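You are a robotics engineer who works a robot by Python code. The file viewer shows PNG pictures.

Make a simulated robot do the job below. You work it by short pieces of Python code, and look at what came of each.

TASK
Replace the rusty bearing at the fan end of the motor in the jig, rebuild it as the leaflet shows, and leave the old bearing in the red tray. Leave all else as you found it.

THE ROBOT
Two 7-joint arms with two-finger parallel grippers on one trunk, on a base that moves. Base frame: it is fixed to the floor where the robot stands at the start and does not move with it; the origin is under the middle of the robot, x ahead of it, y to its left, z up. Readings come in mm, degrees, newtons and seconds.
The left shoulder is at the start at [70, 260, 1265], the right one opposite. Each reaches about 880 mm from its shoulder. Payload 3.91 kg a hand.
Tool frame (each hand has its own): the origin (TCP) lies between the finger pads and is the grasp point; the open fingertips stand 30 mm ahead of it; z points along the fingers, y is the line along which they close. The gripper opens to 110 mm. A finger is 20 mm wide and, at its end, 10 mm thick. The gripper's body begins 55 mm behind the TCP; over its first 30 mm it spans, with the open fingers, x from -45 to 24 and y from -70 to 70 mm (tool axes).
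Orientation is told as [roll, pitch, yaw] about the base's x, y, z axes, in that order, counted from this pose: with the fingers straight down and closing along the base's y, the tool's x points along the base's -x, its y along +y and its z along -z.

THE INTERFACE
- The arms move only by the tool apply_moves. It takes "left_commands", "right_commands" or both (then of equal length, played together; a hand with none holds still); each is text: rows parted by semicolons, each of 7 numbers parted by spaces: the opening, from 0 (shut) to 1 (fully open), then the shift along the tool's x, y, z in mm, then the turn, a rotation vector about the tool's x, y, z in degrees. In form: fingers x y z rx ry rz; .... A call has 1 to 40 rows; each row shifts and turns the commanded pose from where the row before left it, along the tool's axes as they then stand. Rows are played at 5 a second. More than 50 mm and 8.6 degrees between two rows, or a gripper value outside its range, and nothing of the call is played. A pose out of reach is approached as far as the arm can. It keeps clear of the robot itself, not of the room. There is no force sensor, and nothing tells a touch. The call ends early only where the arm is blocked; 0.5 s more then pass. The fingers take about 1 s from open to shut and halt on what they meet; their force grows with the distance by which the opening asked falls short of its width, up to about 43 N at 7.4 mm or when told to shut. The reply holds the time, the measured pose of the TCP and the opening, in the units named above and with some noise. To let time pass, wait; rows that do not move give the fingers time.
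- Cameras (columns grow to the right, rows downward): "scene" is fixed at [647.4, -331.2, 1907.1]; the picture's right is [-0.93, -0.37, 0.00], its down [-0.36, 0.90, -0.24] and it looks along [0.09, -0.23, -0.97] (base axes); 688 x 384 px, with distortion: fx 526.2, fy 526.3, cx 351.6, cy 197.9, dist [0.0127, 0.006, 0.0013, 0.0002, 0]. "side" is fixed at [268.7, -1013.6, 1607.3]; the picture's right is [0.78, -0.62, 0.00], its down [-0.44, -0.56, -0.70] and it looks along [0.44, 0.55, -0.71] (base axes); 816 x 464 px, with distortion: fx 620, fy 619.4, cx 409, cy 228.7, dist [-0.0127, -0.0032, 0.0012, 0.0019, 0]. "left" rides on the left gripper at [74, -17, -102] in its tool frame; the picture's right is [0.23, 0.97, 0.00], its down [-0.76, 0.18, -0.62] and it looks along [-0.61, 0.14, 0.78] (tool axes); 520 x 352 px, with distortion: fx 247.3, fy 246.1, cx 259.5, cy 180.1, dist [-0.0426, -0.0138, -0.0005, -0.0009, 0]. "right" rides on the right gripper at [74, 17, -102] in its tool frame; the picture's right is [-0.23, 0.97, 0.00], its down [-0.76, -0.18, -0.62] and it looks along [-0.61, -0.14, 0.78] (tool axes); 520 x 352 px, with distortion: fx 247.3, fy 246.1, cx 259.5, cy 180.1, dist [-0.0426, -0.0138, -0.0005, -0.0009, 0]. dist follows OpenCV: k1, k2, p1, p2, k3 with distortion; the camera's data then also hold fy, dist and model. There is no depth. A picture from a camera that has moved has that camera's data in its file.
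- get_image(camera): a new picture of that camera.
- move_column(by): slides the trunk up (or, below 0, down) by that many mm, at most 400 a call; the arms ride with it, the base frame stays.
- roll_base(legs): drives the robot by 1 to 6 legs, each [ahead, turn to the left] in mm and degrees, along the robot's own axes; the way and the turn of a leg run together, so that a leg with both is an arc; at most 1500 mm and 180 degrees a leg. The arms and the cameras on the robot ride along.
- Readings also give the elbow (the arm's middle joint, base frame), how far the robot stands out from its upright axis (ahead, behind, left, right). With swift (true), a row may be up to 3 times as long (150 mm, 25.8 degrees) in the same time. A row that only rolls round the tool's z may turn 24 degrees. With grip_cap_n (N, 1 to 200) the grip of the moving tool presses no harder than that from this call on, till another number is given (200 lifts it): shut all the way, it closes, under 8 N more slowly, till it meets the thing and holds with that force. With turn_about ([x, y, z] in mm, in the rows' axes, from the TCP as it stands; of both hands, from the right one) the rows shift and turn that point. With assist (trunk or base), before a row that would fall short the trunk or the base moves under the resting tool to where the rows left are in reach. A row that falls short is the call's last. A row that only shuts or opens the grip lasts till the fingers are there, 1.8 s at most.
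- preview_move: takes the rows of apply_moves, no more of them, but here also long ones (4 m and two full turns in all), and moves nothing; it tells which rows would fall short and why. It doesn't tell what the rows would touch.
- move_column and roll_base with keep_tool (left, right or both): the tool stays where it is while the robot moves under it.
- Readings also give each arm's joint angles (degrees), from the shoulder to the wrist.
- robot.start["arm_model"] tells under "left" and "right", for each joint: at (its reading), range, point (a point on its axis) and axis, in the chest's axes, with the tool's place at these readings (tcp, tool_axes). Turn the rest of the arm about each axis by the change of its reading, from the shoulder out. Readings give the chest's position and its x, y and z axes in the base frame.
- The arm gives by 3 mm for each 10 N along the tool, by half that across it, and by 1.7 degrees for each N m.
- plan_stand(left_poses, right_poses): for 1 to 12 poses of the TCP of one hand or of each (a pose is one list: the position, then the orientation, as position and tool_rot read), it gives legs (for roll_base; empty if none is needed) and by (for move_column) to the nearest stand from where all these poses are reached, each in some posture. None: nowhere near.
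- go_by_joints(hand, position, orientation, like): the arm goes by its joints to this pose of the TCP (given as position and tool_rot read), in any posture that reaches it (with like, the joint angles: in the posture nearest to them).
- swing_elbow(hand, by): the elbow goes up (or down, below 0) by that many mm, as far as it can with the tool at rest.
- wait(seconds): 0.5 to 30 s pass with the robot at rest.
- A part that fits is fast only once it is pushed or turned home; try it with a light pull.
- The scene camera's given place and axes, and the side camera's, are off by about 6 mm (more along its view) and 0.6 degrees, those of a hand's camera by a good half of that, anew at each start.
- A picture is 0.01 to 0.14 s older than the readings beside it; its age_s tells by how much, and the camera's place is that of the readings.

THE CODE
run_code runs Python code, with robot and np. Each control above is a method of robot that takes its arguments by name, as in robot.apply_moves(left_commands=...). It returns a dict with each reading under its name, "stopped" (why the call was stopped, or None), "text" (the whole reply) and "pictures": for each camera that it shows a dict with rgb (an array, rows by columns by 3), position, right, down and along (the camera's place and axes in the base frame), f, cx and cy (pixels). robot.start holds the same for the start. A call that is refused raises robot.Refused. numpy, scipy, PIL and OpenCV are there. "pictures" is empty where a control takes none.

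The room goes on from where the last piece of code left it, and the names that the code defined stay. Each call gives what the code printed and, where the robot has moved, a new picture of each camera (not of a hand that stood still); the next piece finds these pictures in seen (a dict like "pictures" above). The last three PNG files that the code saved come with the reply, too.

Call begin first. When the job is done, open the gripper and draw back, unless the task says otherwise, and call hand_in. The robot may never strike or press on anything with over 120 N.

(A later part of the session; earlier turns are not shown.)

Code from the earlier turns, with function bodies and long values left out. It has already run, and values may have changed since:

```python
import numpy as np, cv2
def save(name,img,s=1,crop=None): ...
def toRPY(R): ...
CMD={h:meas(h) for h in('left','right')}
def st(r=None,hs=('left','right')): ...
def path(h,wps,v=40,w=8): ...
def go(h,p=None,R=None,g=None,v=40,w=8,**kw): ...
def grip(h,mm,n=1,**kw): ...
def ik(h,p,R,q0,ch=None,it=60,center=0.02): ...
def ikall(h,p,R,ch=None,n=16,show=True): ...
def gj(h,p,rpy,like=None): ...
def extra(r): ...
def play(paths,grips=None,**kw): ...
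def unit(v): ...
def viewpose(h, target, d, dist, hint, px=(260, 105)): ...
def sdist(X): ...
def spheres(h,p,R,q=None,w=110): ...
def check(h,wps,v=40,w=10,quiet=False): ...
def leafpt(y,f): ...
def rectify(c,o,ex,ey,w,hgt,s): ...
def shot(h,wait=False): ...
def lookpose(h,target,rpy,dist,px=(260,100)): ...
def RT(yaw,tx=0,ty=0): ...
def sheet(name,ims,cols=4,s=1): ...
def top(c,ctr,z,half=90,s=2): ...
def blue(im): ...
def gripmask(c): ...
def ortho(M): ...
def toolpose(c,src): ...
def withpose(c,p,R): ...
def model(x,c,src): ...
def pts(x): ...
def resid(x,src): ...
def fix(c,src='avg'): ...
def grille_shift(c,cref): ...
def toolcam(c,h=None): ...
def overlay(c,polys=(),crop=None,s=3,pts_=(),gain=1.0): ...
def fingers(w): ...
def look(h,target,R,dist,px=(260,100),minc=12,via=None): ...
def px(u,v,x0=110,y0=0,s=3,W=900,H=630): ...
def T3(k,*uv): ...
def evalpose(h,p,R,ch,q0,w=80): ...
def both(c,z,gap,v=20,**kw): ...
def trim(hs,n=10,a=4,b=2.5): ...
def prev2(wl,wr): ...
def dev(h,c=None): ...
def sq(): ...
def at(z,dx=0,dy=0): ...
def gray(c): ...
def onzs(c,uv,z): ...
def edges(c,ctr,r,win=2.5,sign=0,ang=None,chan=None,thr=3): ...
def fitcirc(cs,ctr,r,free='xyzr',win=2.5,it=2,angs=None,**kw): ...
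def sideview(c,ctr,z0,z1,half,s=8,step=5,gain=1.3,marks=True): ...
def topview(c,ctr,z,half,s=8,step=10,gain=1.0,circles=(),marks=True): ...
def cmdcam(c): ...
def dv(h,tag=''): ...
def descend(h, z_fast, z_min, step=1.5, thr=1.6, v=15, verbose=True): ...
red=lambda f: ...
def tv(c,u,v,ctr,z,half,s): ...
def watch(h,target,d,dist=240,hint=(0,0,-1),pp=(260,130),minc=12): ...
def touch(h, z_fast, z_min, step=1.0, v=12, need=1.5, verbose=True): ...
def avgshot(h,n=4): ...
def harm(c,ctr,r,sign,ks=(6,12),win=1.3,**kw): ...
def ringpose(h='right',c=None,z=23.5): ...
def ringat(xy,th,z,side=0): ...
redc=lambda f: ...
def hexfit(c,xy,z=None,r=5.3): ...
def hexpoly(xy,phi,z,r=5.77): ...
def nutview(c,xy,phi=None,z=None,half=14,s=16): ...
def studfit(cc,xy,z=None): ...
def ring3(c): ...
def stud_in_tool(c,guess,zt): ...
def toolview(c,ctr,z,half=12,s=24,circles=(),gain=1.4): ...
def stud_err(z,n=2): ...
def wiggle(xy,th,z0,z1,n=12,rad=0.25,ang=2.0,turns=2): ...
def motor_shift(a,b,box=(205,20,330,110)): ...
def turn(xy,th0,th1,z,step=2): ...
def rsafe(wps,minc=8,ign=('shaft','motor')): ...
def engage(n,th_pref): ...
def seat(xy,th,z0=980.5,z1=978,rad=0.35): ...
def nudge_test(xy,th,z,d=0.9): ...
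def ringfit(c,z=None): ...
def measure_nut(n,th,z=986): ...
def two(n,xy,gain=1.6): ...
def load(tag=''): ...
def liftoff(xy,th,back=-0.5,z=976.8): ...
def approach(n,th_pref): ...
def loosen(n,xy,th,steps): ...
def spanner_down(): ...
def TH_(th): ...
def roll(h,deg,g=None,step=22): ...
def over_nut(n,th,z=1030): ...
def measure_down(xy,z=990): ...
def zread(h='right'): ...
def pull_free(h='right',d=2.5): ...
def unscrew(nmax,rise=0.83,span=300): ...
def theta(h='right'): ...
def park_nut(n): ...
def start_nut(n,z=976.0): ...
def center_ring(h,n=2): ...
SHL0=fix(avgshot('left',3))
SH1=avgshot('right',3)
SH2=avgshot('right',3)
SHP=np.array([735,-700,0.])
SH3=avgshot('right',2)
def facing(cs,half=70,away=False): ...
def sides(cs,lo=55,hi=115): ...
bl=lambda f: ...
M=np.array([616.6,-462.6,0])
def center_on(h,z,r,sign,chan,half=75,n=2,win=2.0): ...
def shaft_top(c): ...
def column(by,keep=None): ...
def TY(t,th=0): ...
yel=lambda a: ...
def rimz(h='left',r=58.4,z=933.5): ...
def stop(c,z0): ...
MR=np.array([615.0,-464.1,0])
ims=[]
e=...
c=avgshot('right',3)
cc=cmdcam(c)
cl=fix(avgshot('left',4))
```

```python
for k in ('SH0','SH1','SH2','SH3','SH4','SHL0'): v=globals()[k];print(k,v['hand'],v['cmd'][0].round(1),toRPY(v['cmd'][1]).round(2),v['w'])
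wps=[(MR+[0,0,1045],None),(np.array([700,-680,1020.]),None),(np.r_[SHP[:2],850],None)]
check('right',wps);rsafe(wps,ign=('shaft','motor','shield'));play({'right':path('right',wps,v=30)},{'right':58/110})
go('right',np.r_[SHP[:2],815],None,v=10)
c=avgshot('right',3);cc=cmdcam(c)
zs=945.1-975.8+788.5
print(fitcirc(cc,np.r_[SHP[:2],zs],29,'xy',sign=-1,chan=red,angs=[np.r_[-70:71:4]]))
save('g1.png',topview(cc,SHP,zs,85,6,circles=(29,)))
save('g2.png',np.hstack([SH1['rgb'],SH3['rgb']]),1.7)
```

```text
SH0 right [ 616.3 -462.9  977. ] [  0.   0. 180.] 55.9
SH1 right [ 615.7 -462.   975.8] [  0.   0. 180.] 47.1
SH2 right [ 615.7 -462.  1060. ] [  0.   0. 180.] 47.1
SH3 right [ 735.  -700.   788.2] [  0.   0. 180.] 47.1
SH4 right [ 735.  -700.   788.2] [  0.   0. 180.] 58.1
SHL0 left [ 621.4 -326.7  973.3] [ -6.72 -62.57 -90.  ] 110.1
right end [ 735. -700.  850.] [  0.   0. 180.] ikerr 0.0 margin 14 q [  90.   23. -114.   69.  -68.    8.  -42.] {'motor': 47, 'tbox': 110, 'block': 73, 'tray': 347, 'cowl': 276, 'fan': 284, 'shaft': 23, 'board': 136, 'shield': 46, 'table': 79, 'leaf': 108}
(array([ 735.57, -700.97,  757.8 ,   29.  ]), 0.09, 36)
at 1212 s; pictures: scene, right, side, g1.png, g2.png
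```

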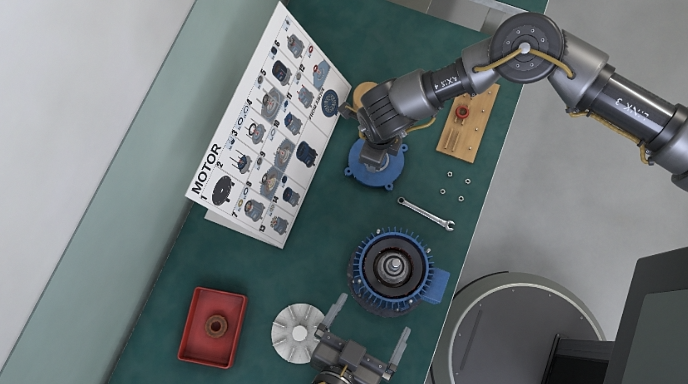

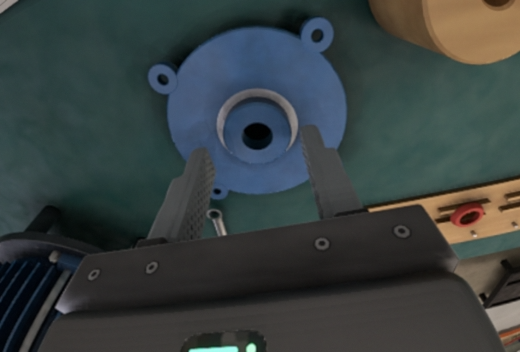

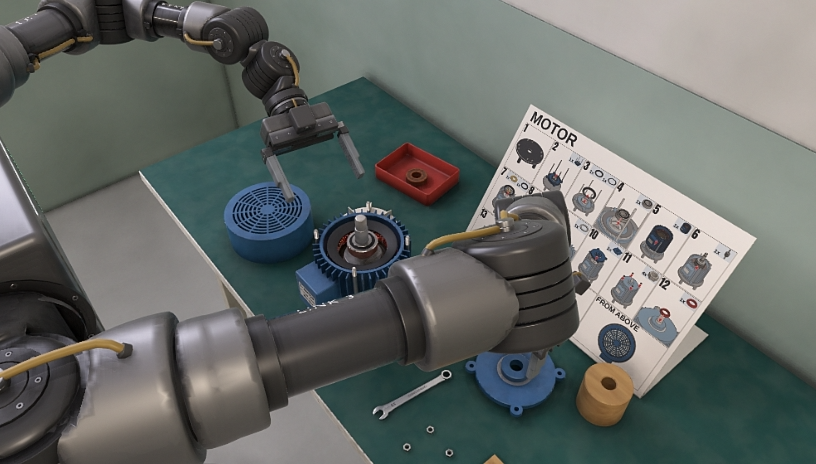

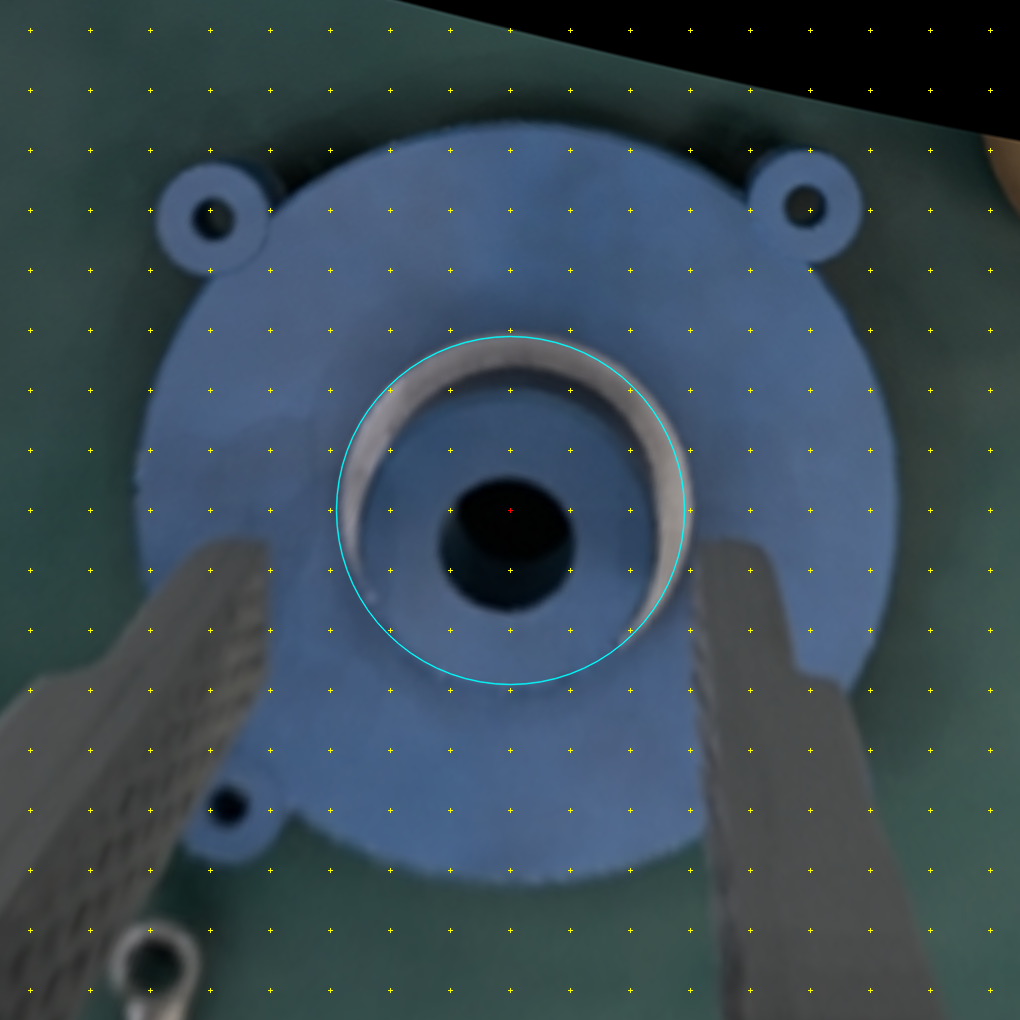

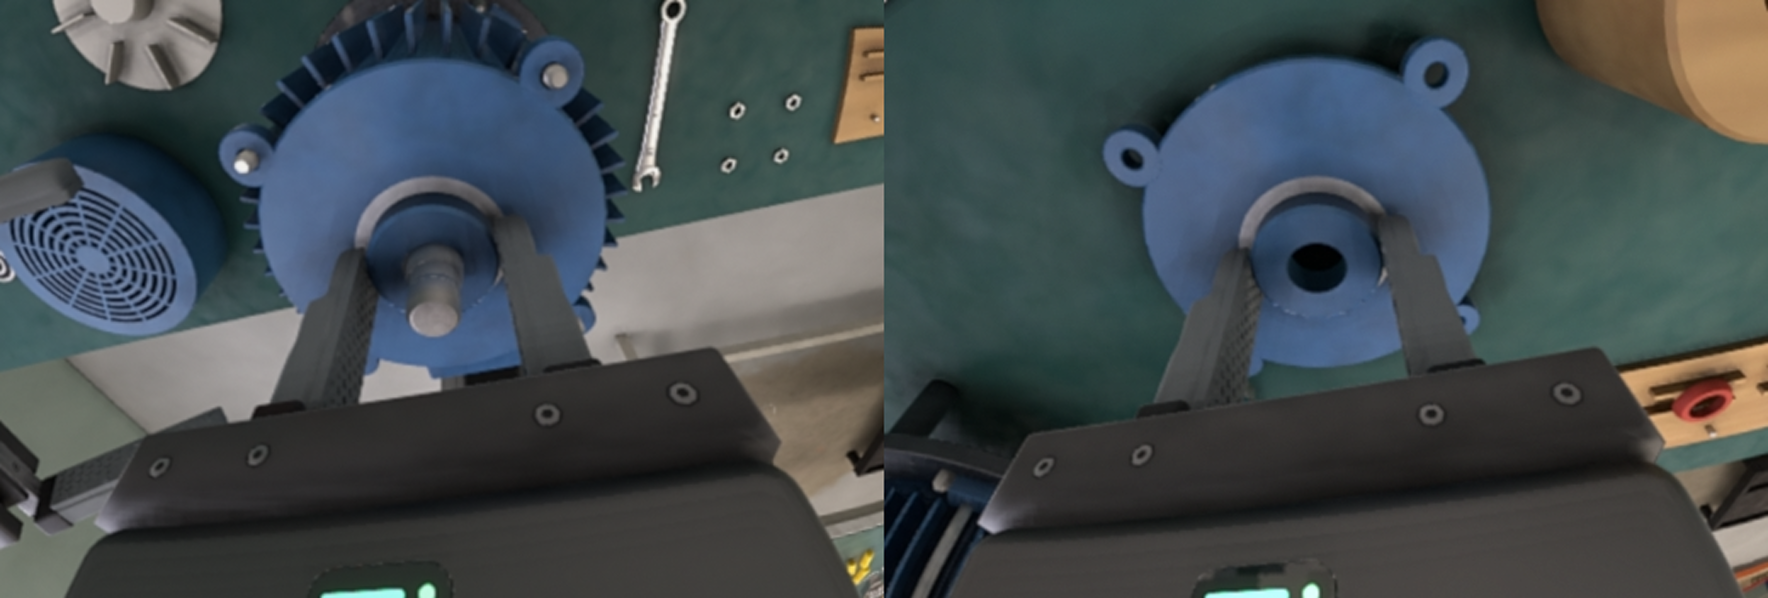

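```python
def shield_in_tool(c,z=30.7):
    t=toolcam(c)
    r=fitcirc(t,[0,0,z],29,'xy',sign=-1,chan=red,angs=[np.r_[-60:61:4]],win=2.5)[0]
    E=[]
    for p0 in ([47.8,-49.4],[49.7,48.2]):
        e=fitcirc(t,[p0[0]+r[0],p0[1]+r[1],z+0.1],9.5,'xyr',sign=-1,chan=bl,angs=[np.degrees(np.arctan2(p0[1],p0[0]))+np.r_[-110:111:6]],win=2)[0];E.append(e)
    d=E[1][:2]-E[0][:2]
    return r[:2],E[0][[0,1,3]],E[1][[0,1,3]],round(float(np.degrees(np.arctan2(d[0],d[1]))),2),round(float(np.linalg.norm(d)),2)
for k in ('SH1','SH2','SH3'): print(k,shield_in_tool(globals()[k]))
go('right',[735.3,-700.9,797],None,v=6);go('right',[735.3,-700.9,789],None,v=3);dv('right')
c=avgshot('right',3);print('now',shield_in_tool(c))
save('g3.png',np.hstack([toolview(SH3,[0,0],30.7,70,6,(29,)),toolview(c,[0,0],30.7,70,6,(29,))]))
```

```text
SH1 (array([ 0.59, -0.5 ]), array([ 48.45, -50.86,   9.38]), array([50.21, 47.61,  9.43]), 1.02, 98.49)
SH2 (array([ 0.64, -0.53]), array([ 48.54, -50.96,   9.35]), array([50.32, 47.67,  9.38]), 1.03, 98.65)
SH3 (array([ 0.66, -0.59]), array([ 48.45, -50.7 ,   9.41]), array([50.39, 47.69,  9.4 ]), 1.13, 98.41)
 cmd [ 735.3 -700.9  789. ] dev [ 1.   0.4 -0.4] [-0.2  0.1 -0.1] w 57.5
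now (array([-0.2 ,  0.08]), array([ 47.51, -50.35,   9.37]), array([49.69, 48.2 ,  9.42]), 1.27, 98.57)
at 1215 s; pictures: scene, right, side, g3.png
```

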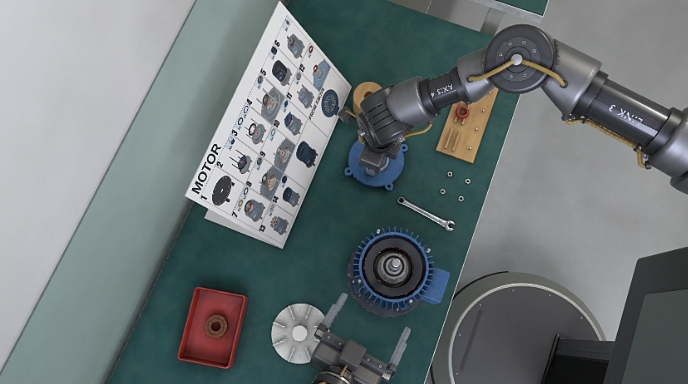

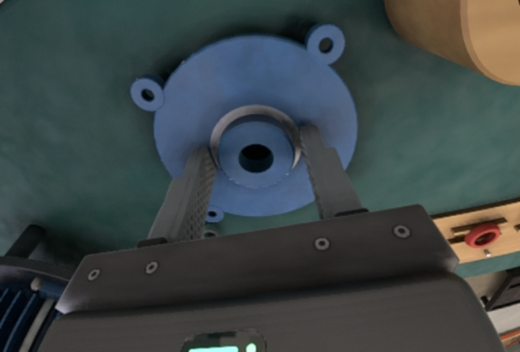

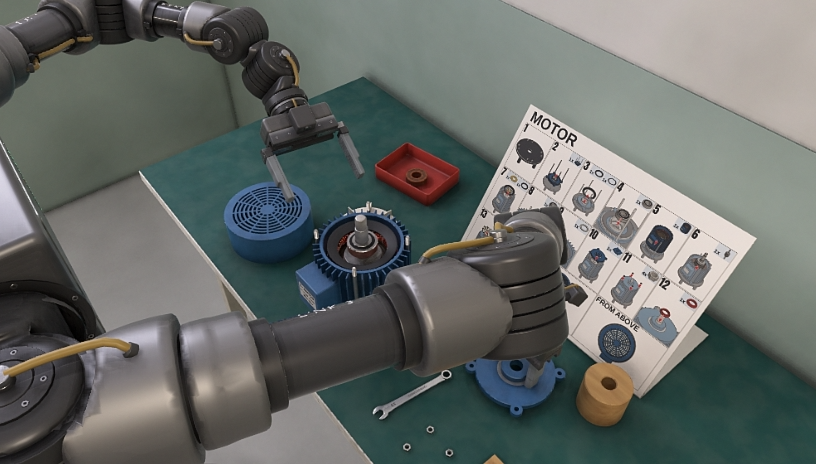

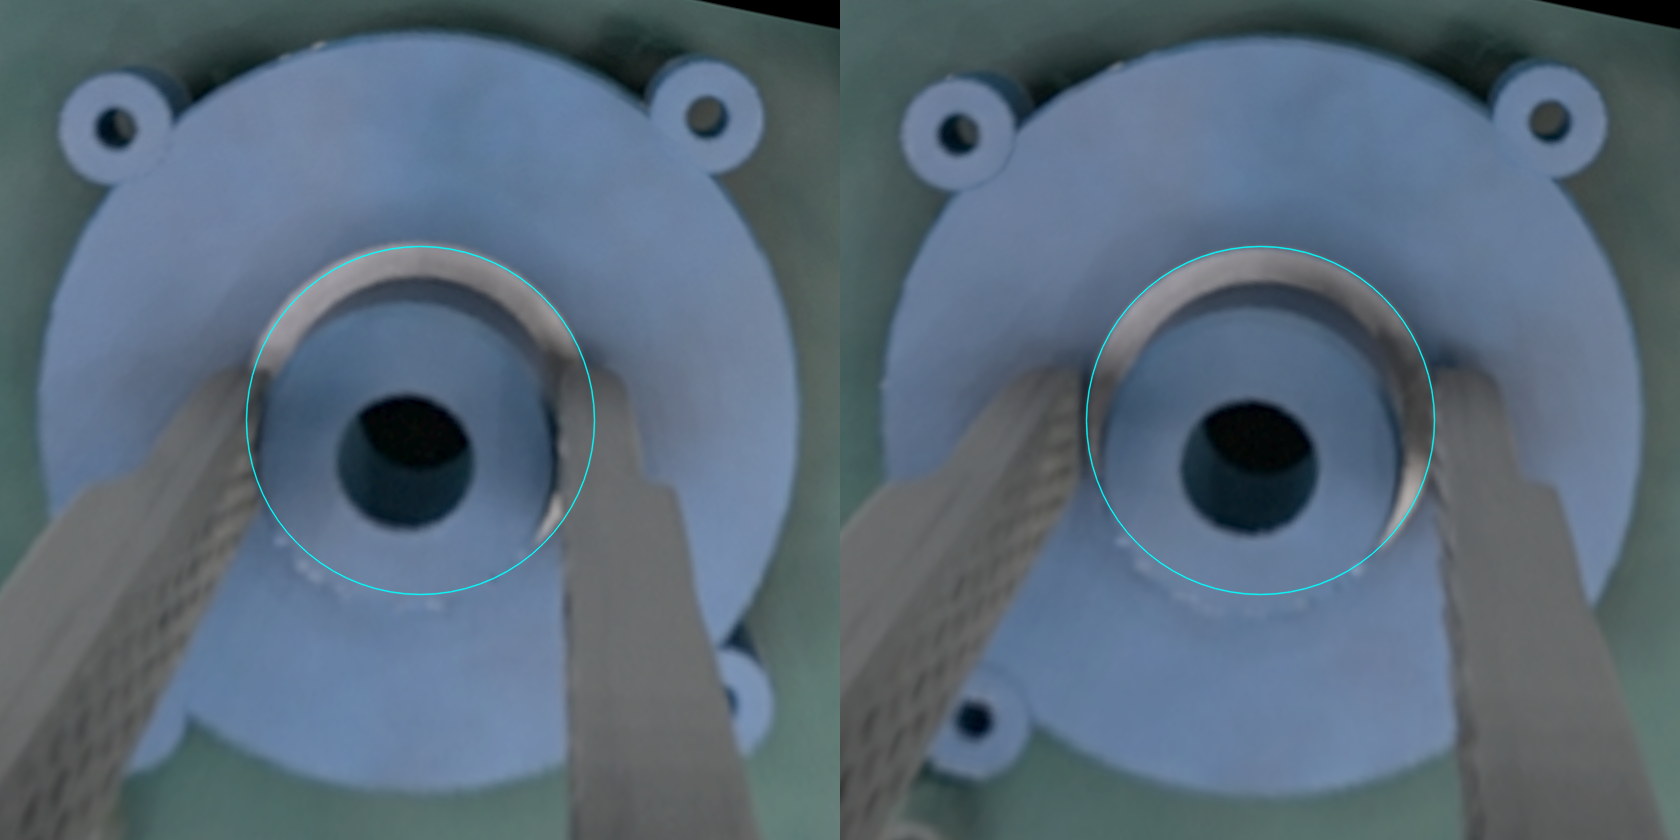

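```python
go('right',[734.9,-701.4,789.2],None,v=2);grip('right',0,1);dv('right')
go('right',[734.9,-701.4,805],None,v=5);c=avgshot('right',3);print('held',shield_in_tool(c))
wps=[(np.array([735,-701.4,900.]),None),(np.array([700,-660,1060.]),None),(MR+[0,0,1060],None)]
# left hand further back while the shield comes in
go('left',CMD['left'][0]+[0,40,0],None,v=20)
play({'right':path('right',wps,v=25)})
SHN=avgshot('right',3);print('held',shield_in_tool(SHN));st()
print(watch('left',at(962),[0,-1,-0.02],280))
cl=fix(avgshot('left',3))
save('g4.png',np.hstack([SH2['rgb'],SHN['rgb']]),1.7);save('g5.png',sideview(cl,M,920,1060,90,6))
```

```text
cmd [ 734.9 -701.4  789.2] dev [ 0.4  0.3 -1.6] [-0.2  0.1 -0.1] w 46.9
held (array([-0.16, -0.51]), array([ 47.59, -51.11,   9.32]), array([49.72, 47.66,  9.41]), 1.24, 98.79)
held (array([-0.13, -0.55]), array([ 47.72, -51.31,   9.31]), array([49.72, 47.59,  9.39]), 1.16, 98.92)
left [621.0, -306.0, 992.3] [-6.6, -60.9, -90.2] w 110.1 err [-0.5 -1.8  0.7] [-0.  -0.1 -0.1] q [78.2, 48.6, -87.4, 103.5, -37.5, 31.1, 60.8]
right [615.9, -462.6, 1060.7] [0.2, -0.2, 179.9] w 46.9 err [0.9 1.5 0.7] [-0.2  0.2 -0.1] q [118.4, 2.2, -109.7, 95.8, -68.7, 26.4, 3.6]
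True
at 1225 s; pictures: scene, right, left, side, g4.png, g5.png
```

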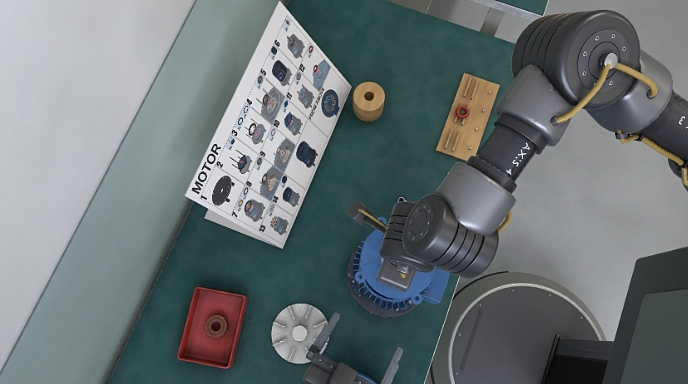

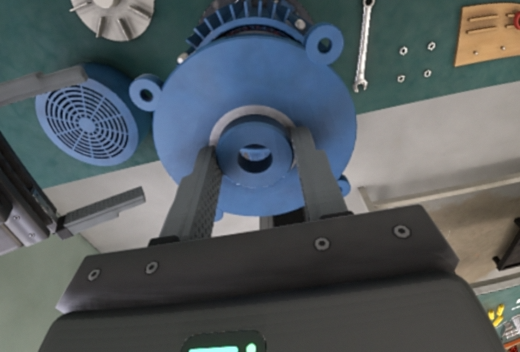

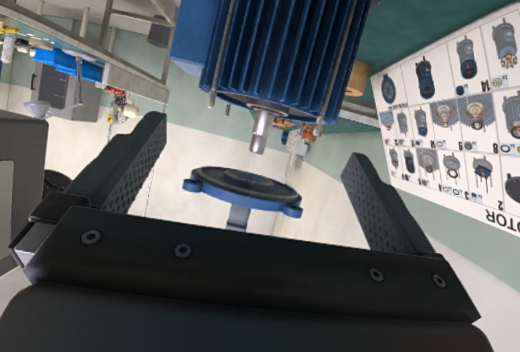

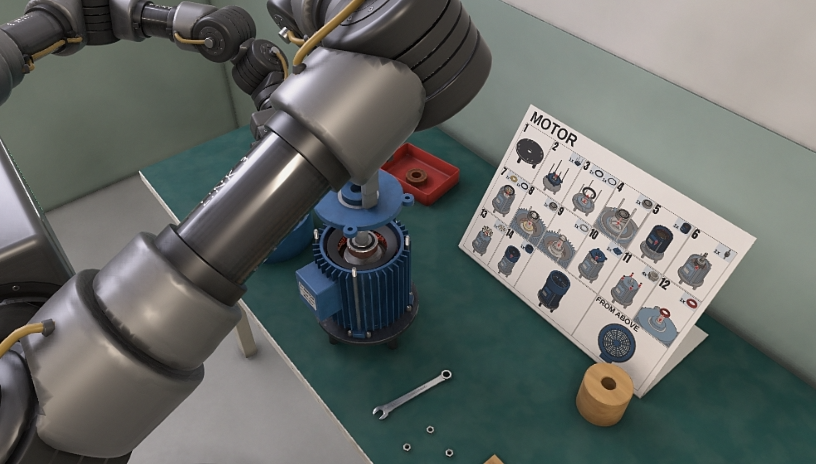

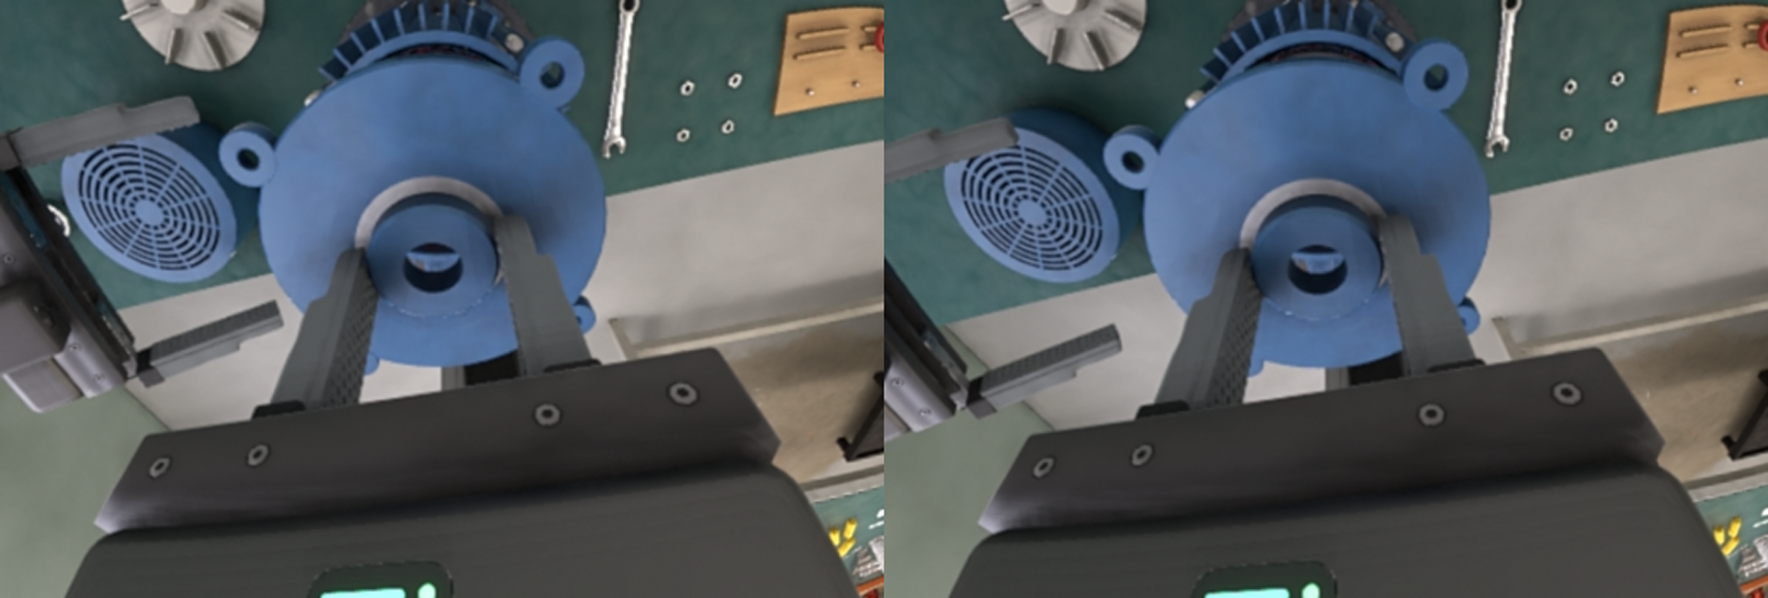

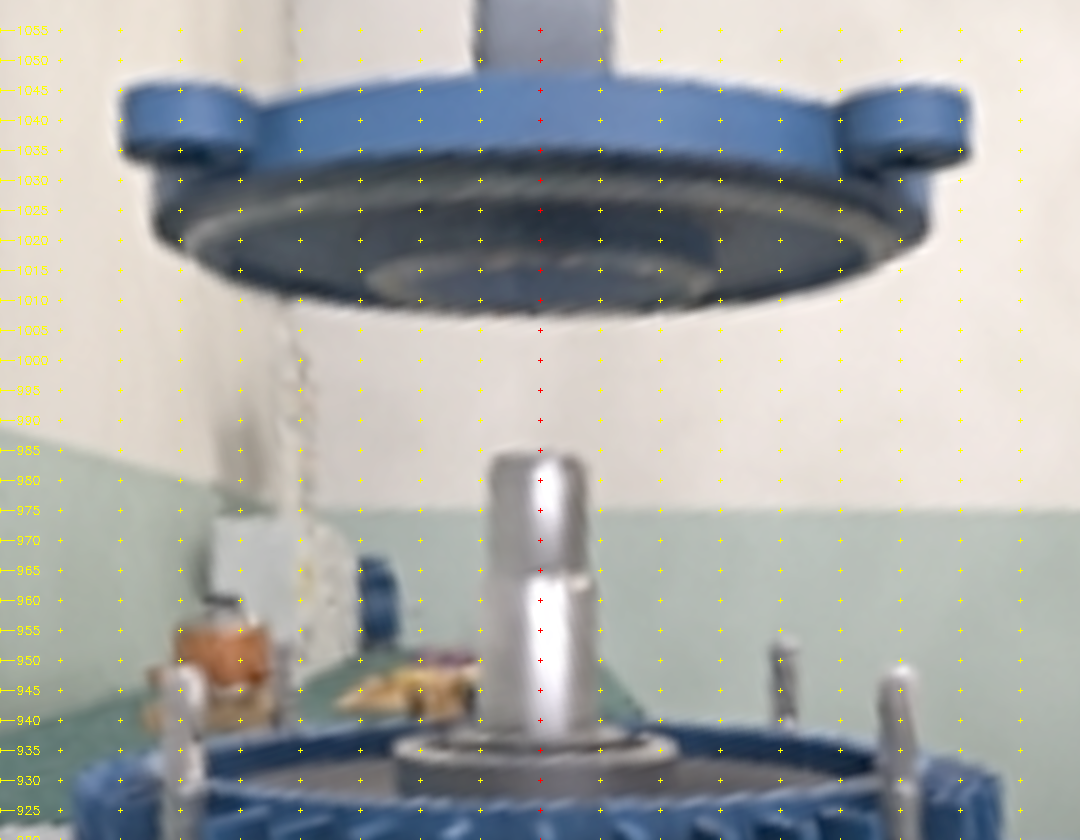

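```python
MS=np.array([615.1,-464.0,0])
go('right',MS+[0,0,1025],None,v=8);dv('right')
for z in (1018,1010,1003.5):
    go('right',MS+[0,0,z],None,v=3);e=dv('right')
    if e[2]>1.5: break
c=avgshot('right',4);t=toolcam(c)
print(shield_in_tool(c))
print('hole',fitcirc(t,[0,-0.5,19.0],10.6,'xyr',sign=1,chan=bl,win=1.5,angs=[np.r_[0:360:5]]))
print('shaft',fitcirc(t,[0,-0.5,19.0],7.3,'xyr',sign=-1,win=1.8,angs=[np.r_[0:360:5]]))
cl=fix(avgshot('left',3))
save('g6.png',np.hstack([toolview(c,[0,-0.5],19.0,16,16,(10.6,8)),toolview(c,[47.7,-51.2],30.8,16,16),toolview(c,[49.7,47.6],30.8,16,16)]))
save('g7.png',sideview(cl,M,920,1000,90,9))
```

```text
cmd [ 615.1 -464.  1025. ] dev [ 1.2 -0.4  0.5] [-0.1  0.2 -0.1] w 46.9
 cmd [ 615.1 -464.  1018. ] dev [-0.4  0.3 -0.4] [-0.1  0.2 -0.1] w 46.9
 cmd [ 615.1 -464.  1010. ] dev [0.9 0.3 0.9] [-0.2  0.2 -0.1] w 46.9
 cmd [ 615.1 -464.  1003.5] dev [ 0.6  0.  -0.4] [-0.2  0.1 -0.1] w 46.9
(array([-0.12, -0.56]), array([ 47.67, -51.33,   9.31]), array([49.7 , 47.55,  9.43]), 1.18, 98.9)
hole (array([-0.39, -0.56, 19.  , 10.48]), 0.01, 72)
shaft (array([ 0.44, -0.44, 19.  ,  7.24]), 0.09, 72)
at 1231 s; pictures: scene, right, side, g6.png, g7.png
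```

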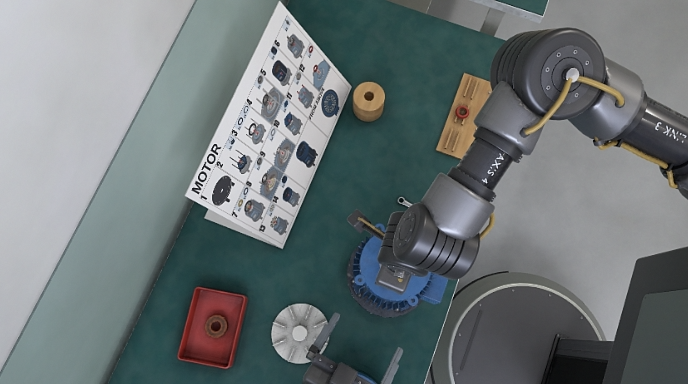

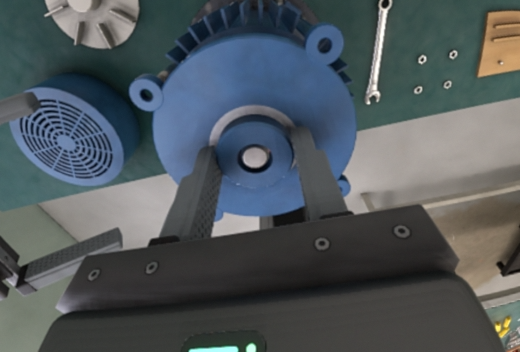

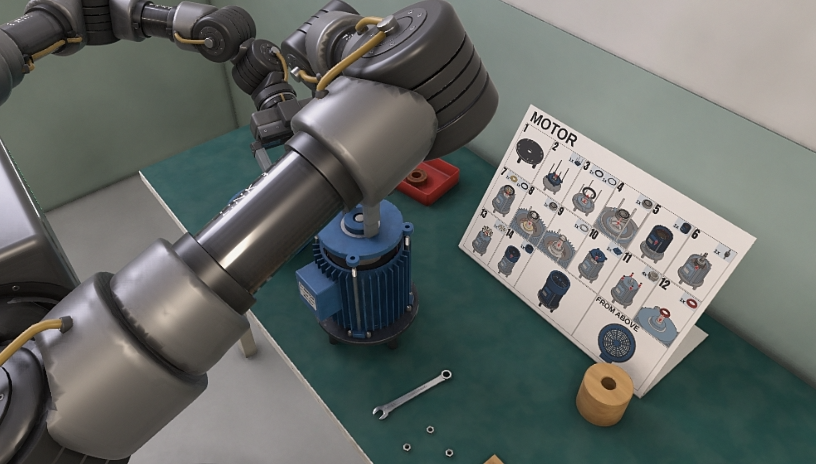

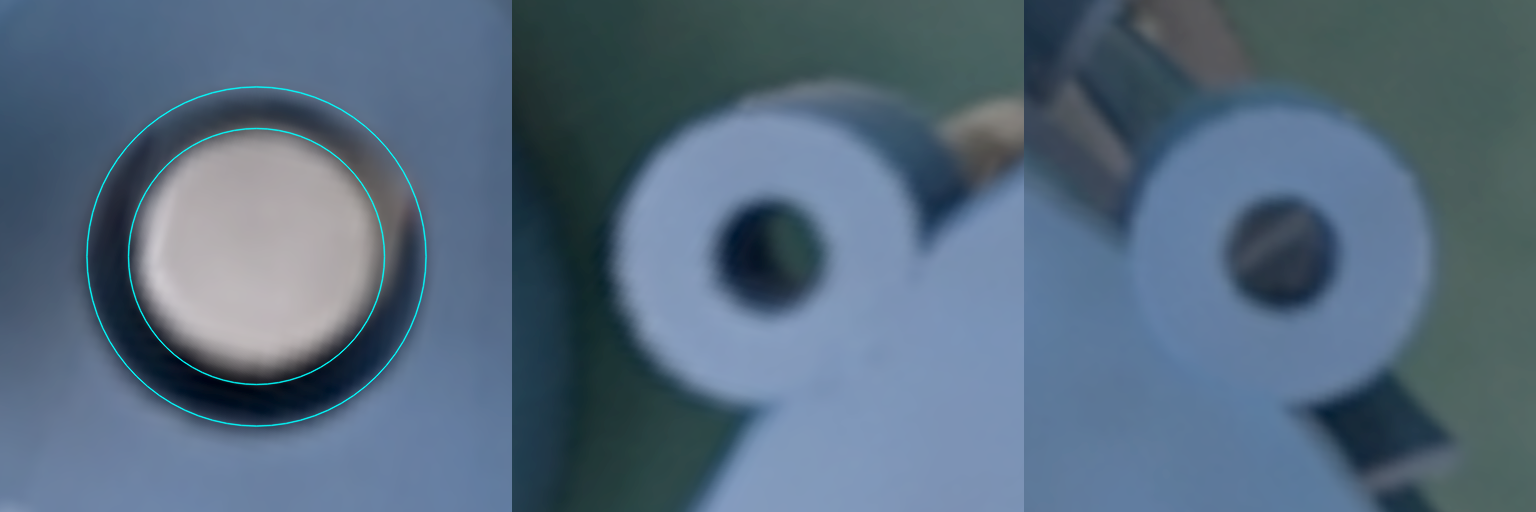

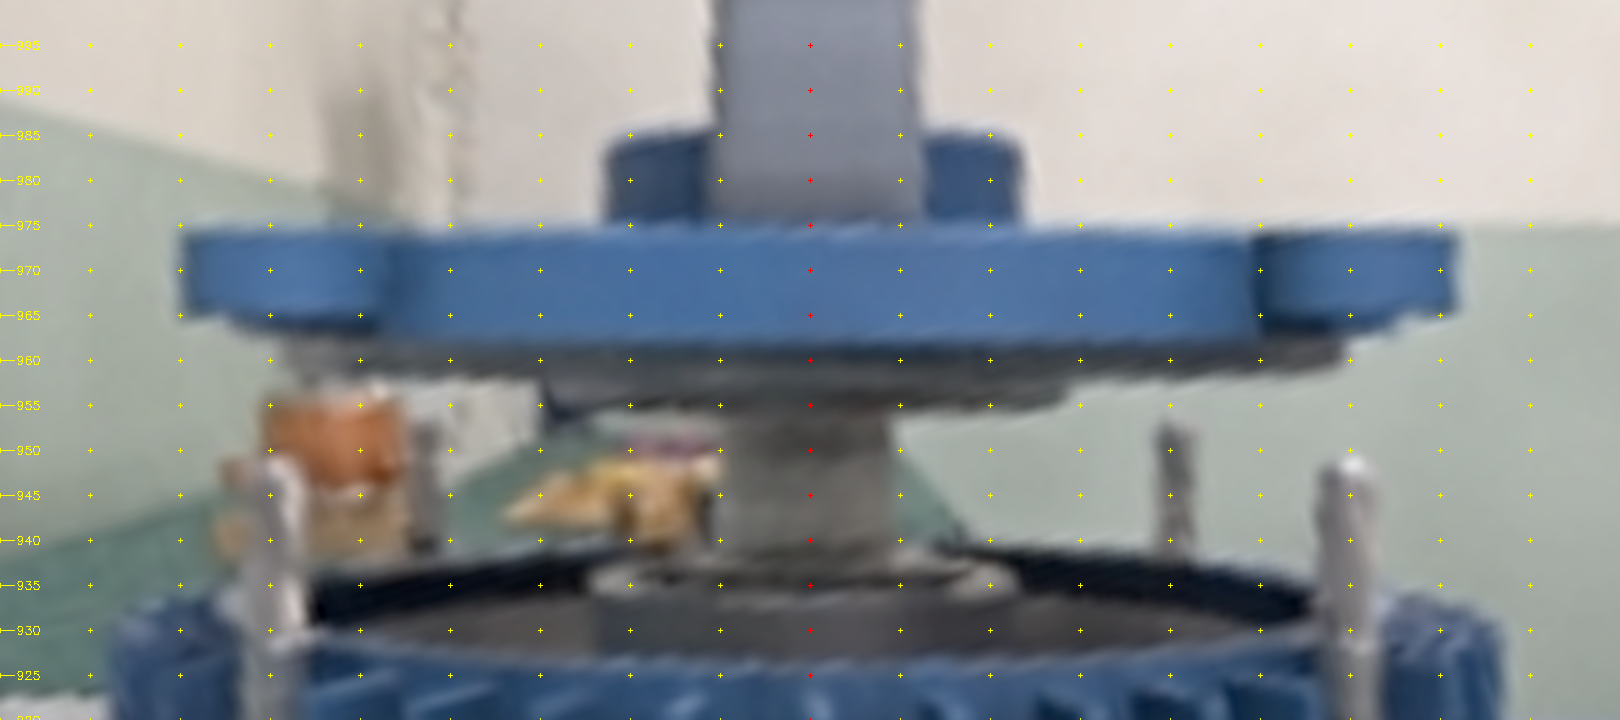

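```python
MS=np.array([615.9,-464.1,0])
for z in (1002,999,996,993,991,989,987,985,983,981):
    go('right',MS+[0,0,z],None,v=2);e=dv('right')
    if e[2]>2.2: break
c=avgshot('right',4);cl=fix(avgshot('left',3));print(shield_in_tool(c))
save('g8.png',np.hstack([toolview(c,[0,-0.5],19.0,16,16,(10.6,8)),toolview(c,[47.7,-51.2],30.8,16,16),toolview(c,[49.7,47.6],30.8,16,16)]))
save('g9.png',sideview(cl,M,920,990,90,9))
```

```text
cmd [ 615.9 -464.1 1002. ] dev [ 0.7  1.1 -0.4] [-0.1  0.2 -0.1] w 46.9
 cmd [ 615.9 -464.1  999. ] dev [ 0.3  0.1 -0.7] [-0.2  0.2 -0.1] w 46.9
 cmd [ 615.9 -464.1  996. ] dev [0.2 0.1 0.4] [-0.2  0.2 -0.1] w 46.9
 cmd [ 615.9 -464.1  993. ] dev [0.7 0.4 0.8] [-0.1  0.2 -0.1] w 46.9
 cmd [ 615.9 -464.1  991. ] dev [0.5 0.9 0.1] [-0.1  0.2 -0.1] w 46.9
 cmd [ 615.9 -464.1  989. ] dev [ 0.6 -0.5 -0.1] [-0.2  0.1 -0.1] w 46.9
 cmd [ 615.9 -464.1  987. ] dev [0.8 0.6 1. ] [-0.1  0.1 -0.1] w 46.9
 cmd [ 615.9 -464.1  985. ] dev [0.9 1.  0.6] [-0.1  0.2 -0.1] w 46.9
 cmd [ 615.9 -464.1  983. ] dev [ 0.7  0.4 -0.1] [-0.1  0.2 -0.1] w 46.9
 cmd [ 615.9 -464.1  981. ] dev [1.1 0.1 0.5] [-0.   0.1 -0.1] w 46.9
(array([-0.11, -0.46]), array([ 47.6 , -51.26,   9.33]), array([49.66, 47.57,  9.46]), 1.19, 98.85)
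at 1238 s; pictures: scene, right, side, g8.png, g9.png
```

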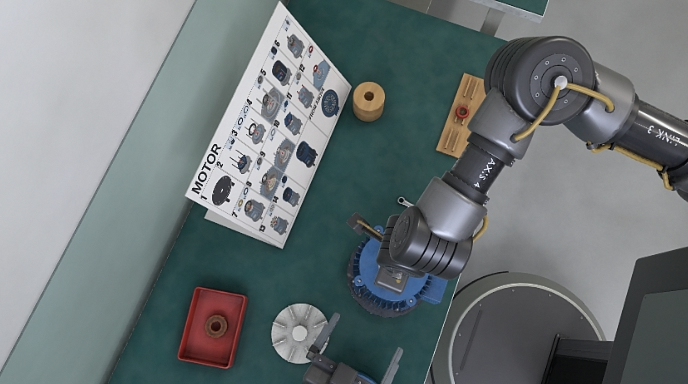

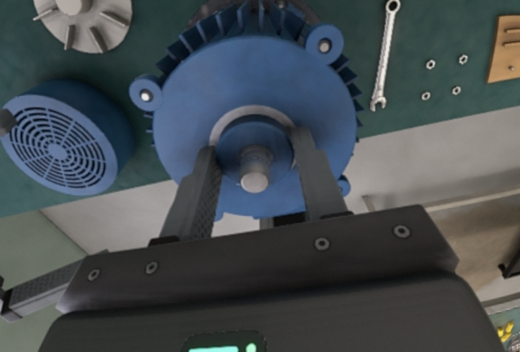

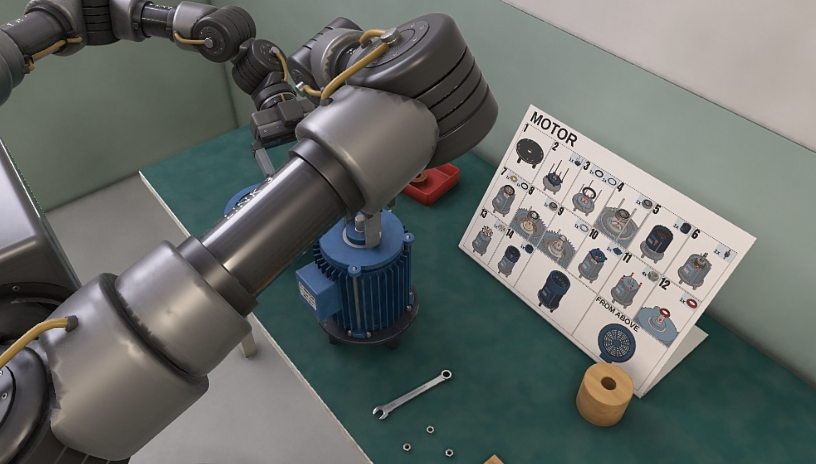

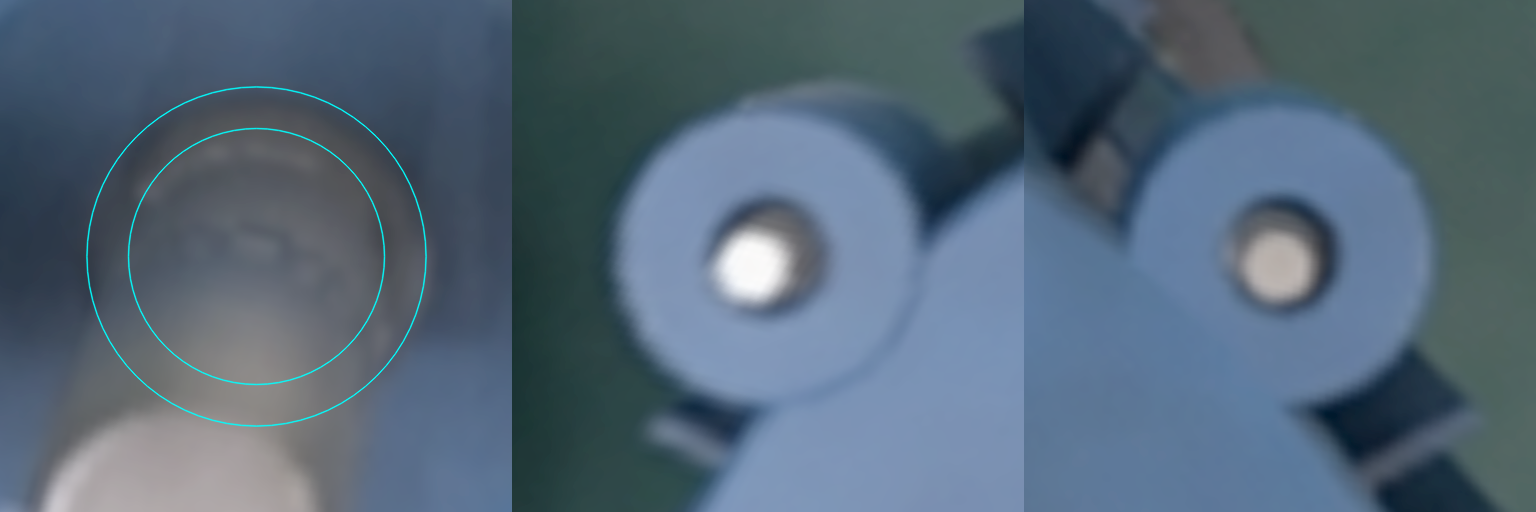

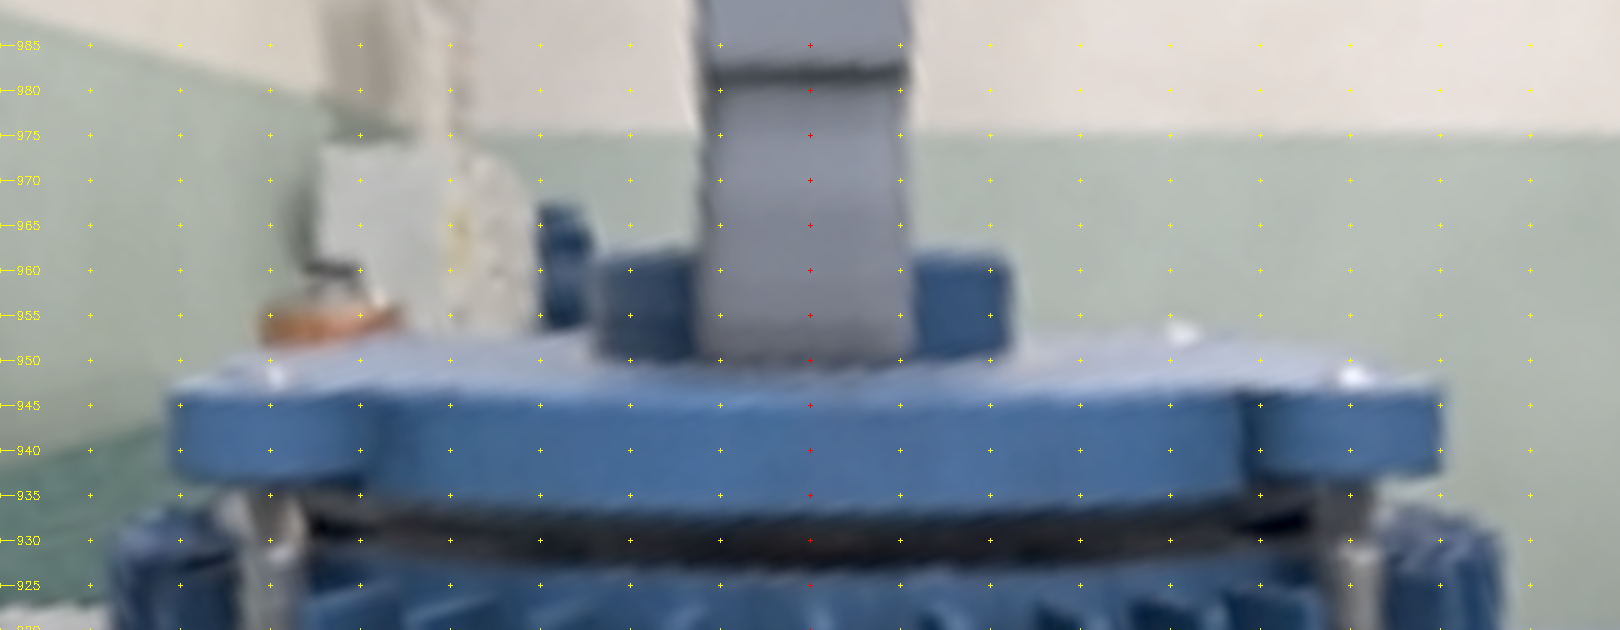

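```python
for z in (979,977.5,976,974.5,973,970,967):
    go('right',MS+[0,0,z],None,v=2);e=dv('right')
    if e[2]>10: break
cl=fix(avgshot('left',3))
go('right',MS+[0,0,975.3],None,v=3);dv('right');c=avgshot('right',4);print(shield_in_tool(c))
save('h1.png',np.hstack([overlay(k,crop=(110,10,370,230),s=3.5) for k in (SH1,c)]))
save('h2.png',np.vstack([sideview(k,M,915,965,90,9) for k in (fix(SHL0),cl)]))
```

```text
cmd [ 615.9 -464.1  979. ] dev [-0.3 -0.2  1.1] [-0.   0.1 -0.1] w 46.9
 cmd [ 615.9 -464.1  977.5] dev [ 1.1 -0.1  0.7] [-0.   0.1 -0.1] w 46.9
 cmd [ 615.9 -464.1  976. ] dev [-0.3 -0.4  0.8] [-0.  0. -0.] w 46.9
 cmd [ 615.9 -464.1  974.5] dev [0.3 0.2 1.4] [-0.   0.1 -0.1] w 46.9
 cmd [ 615.9 -464.1  973. ] dev [0.4 0.3 2.9] [-0.   0.  -0.1] w 46.9
 cmd [ 615.9 -464.1  970. ] dev [0.  0.2 5.8] [-0.1 -0.  -0.1] w 46.9
 cmd [ 615.9 -464.1  967. ] dev [0.4 0.2 8. ] [-0.  -0.1 -0. ] w 46.9
 cmd [ 615.9 -464.1  975.3] dev [ 0.4  0.2 -0.3] [-0.  -0.  -0.1] w 46.9
(array([-0.2 , -0.59]), array([ 47.55, -51.27,   9.36]), array([49.68, 47.48,  9.44]), 1.24, 98.77)
at 1243 s; pictures: scene, right, side, h1.png, h2.png
```

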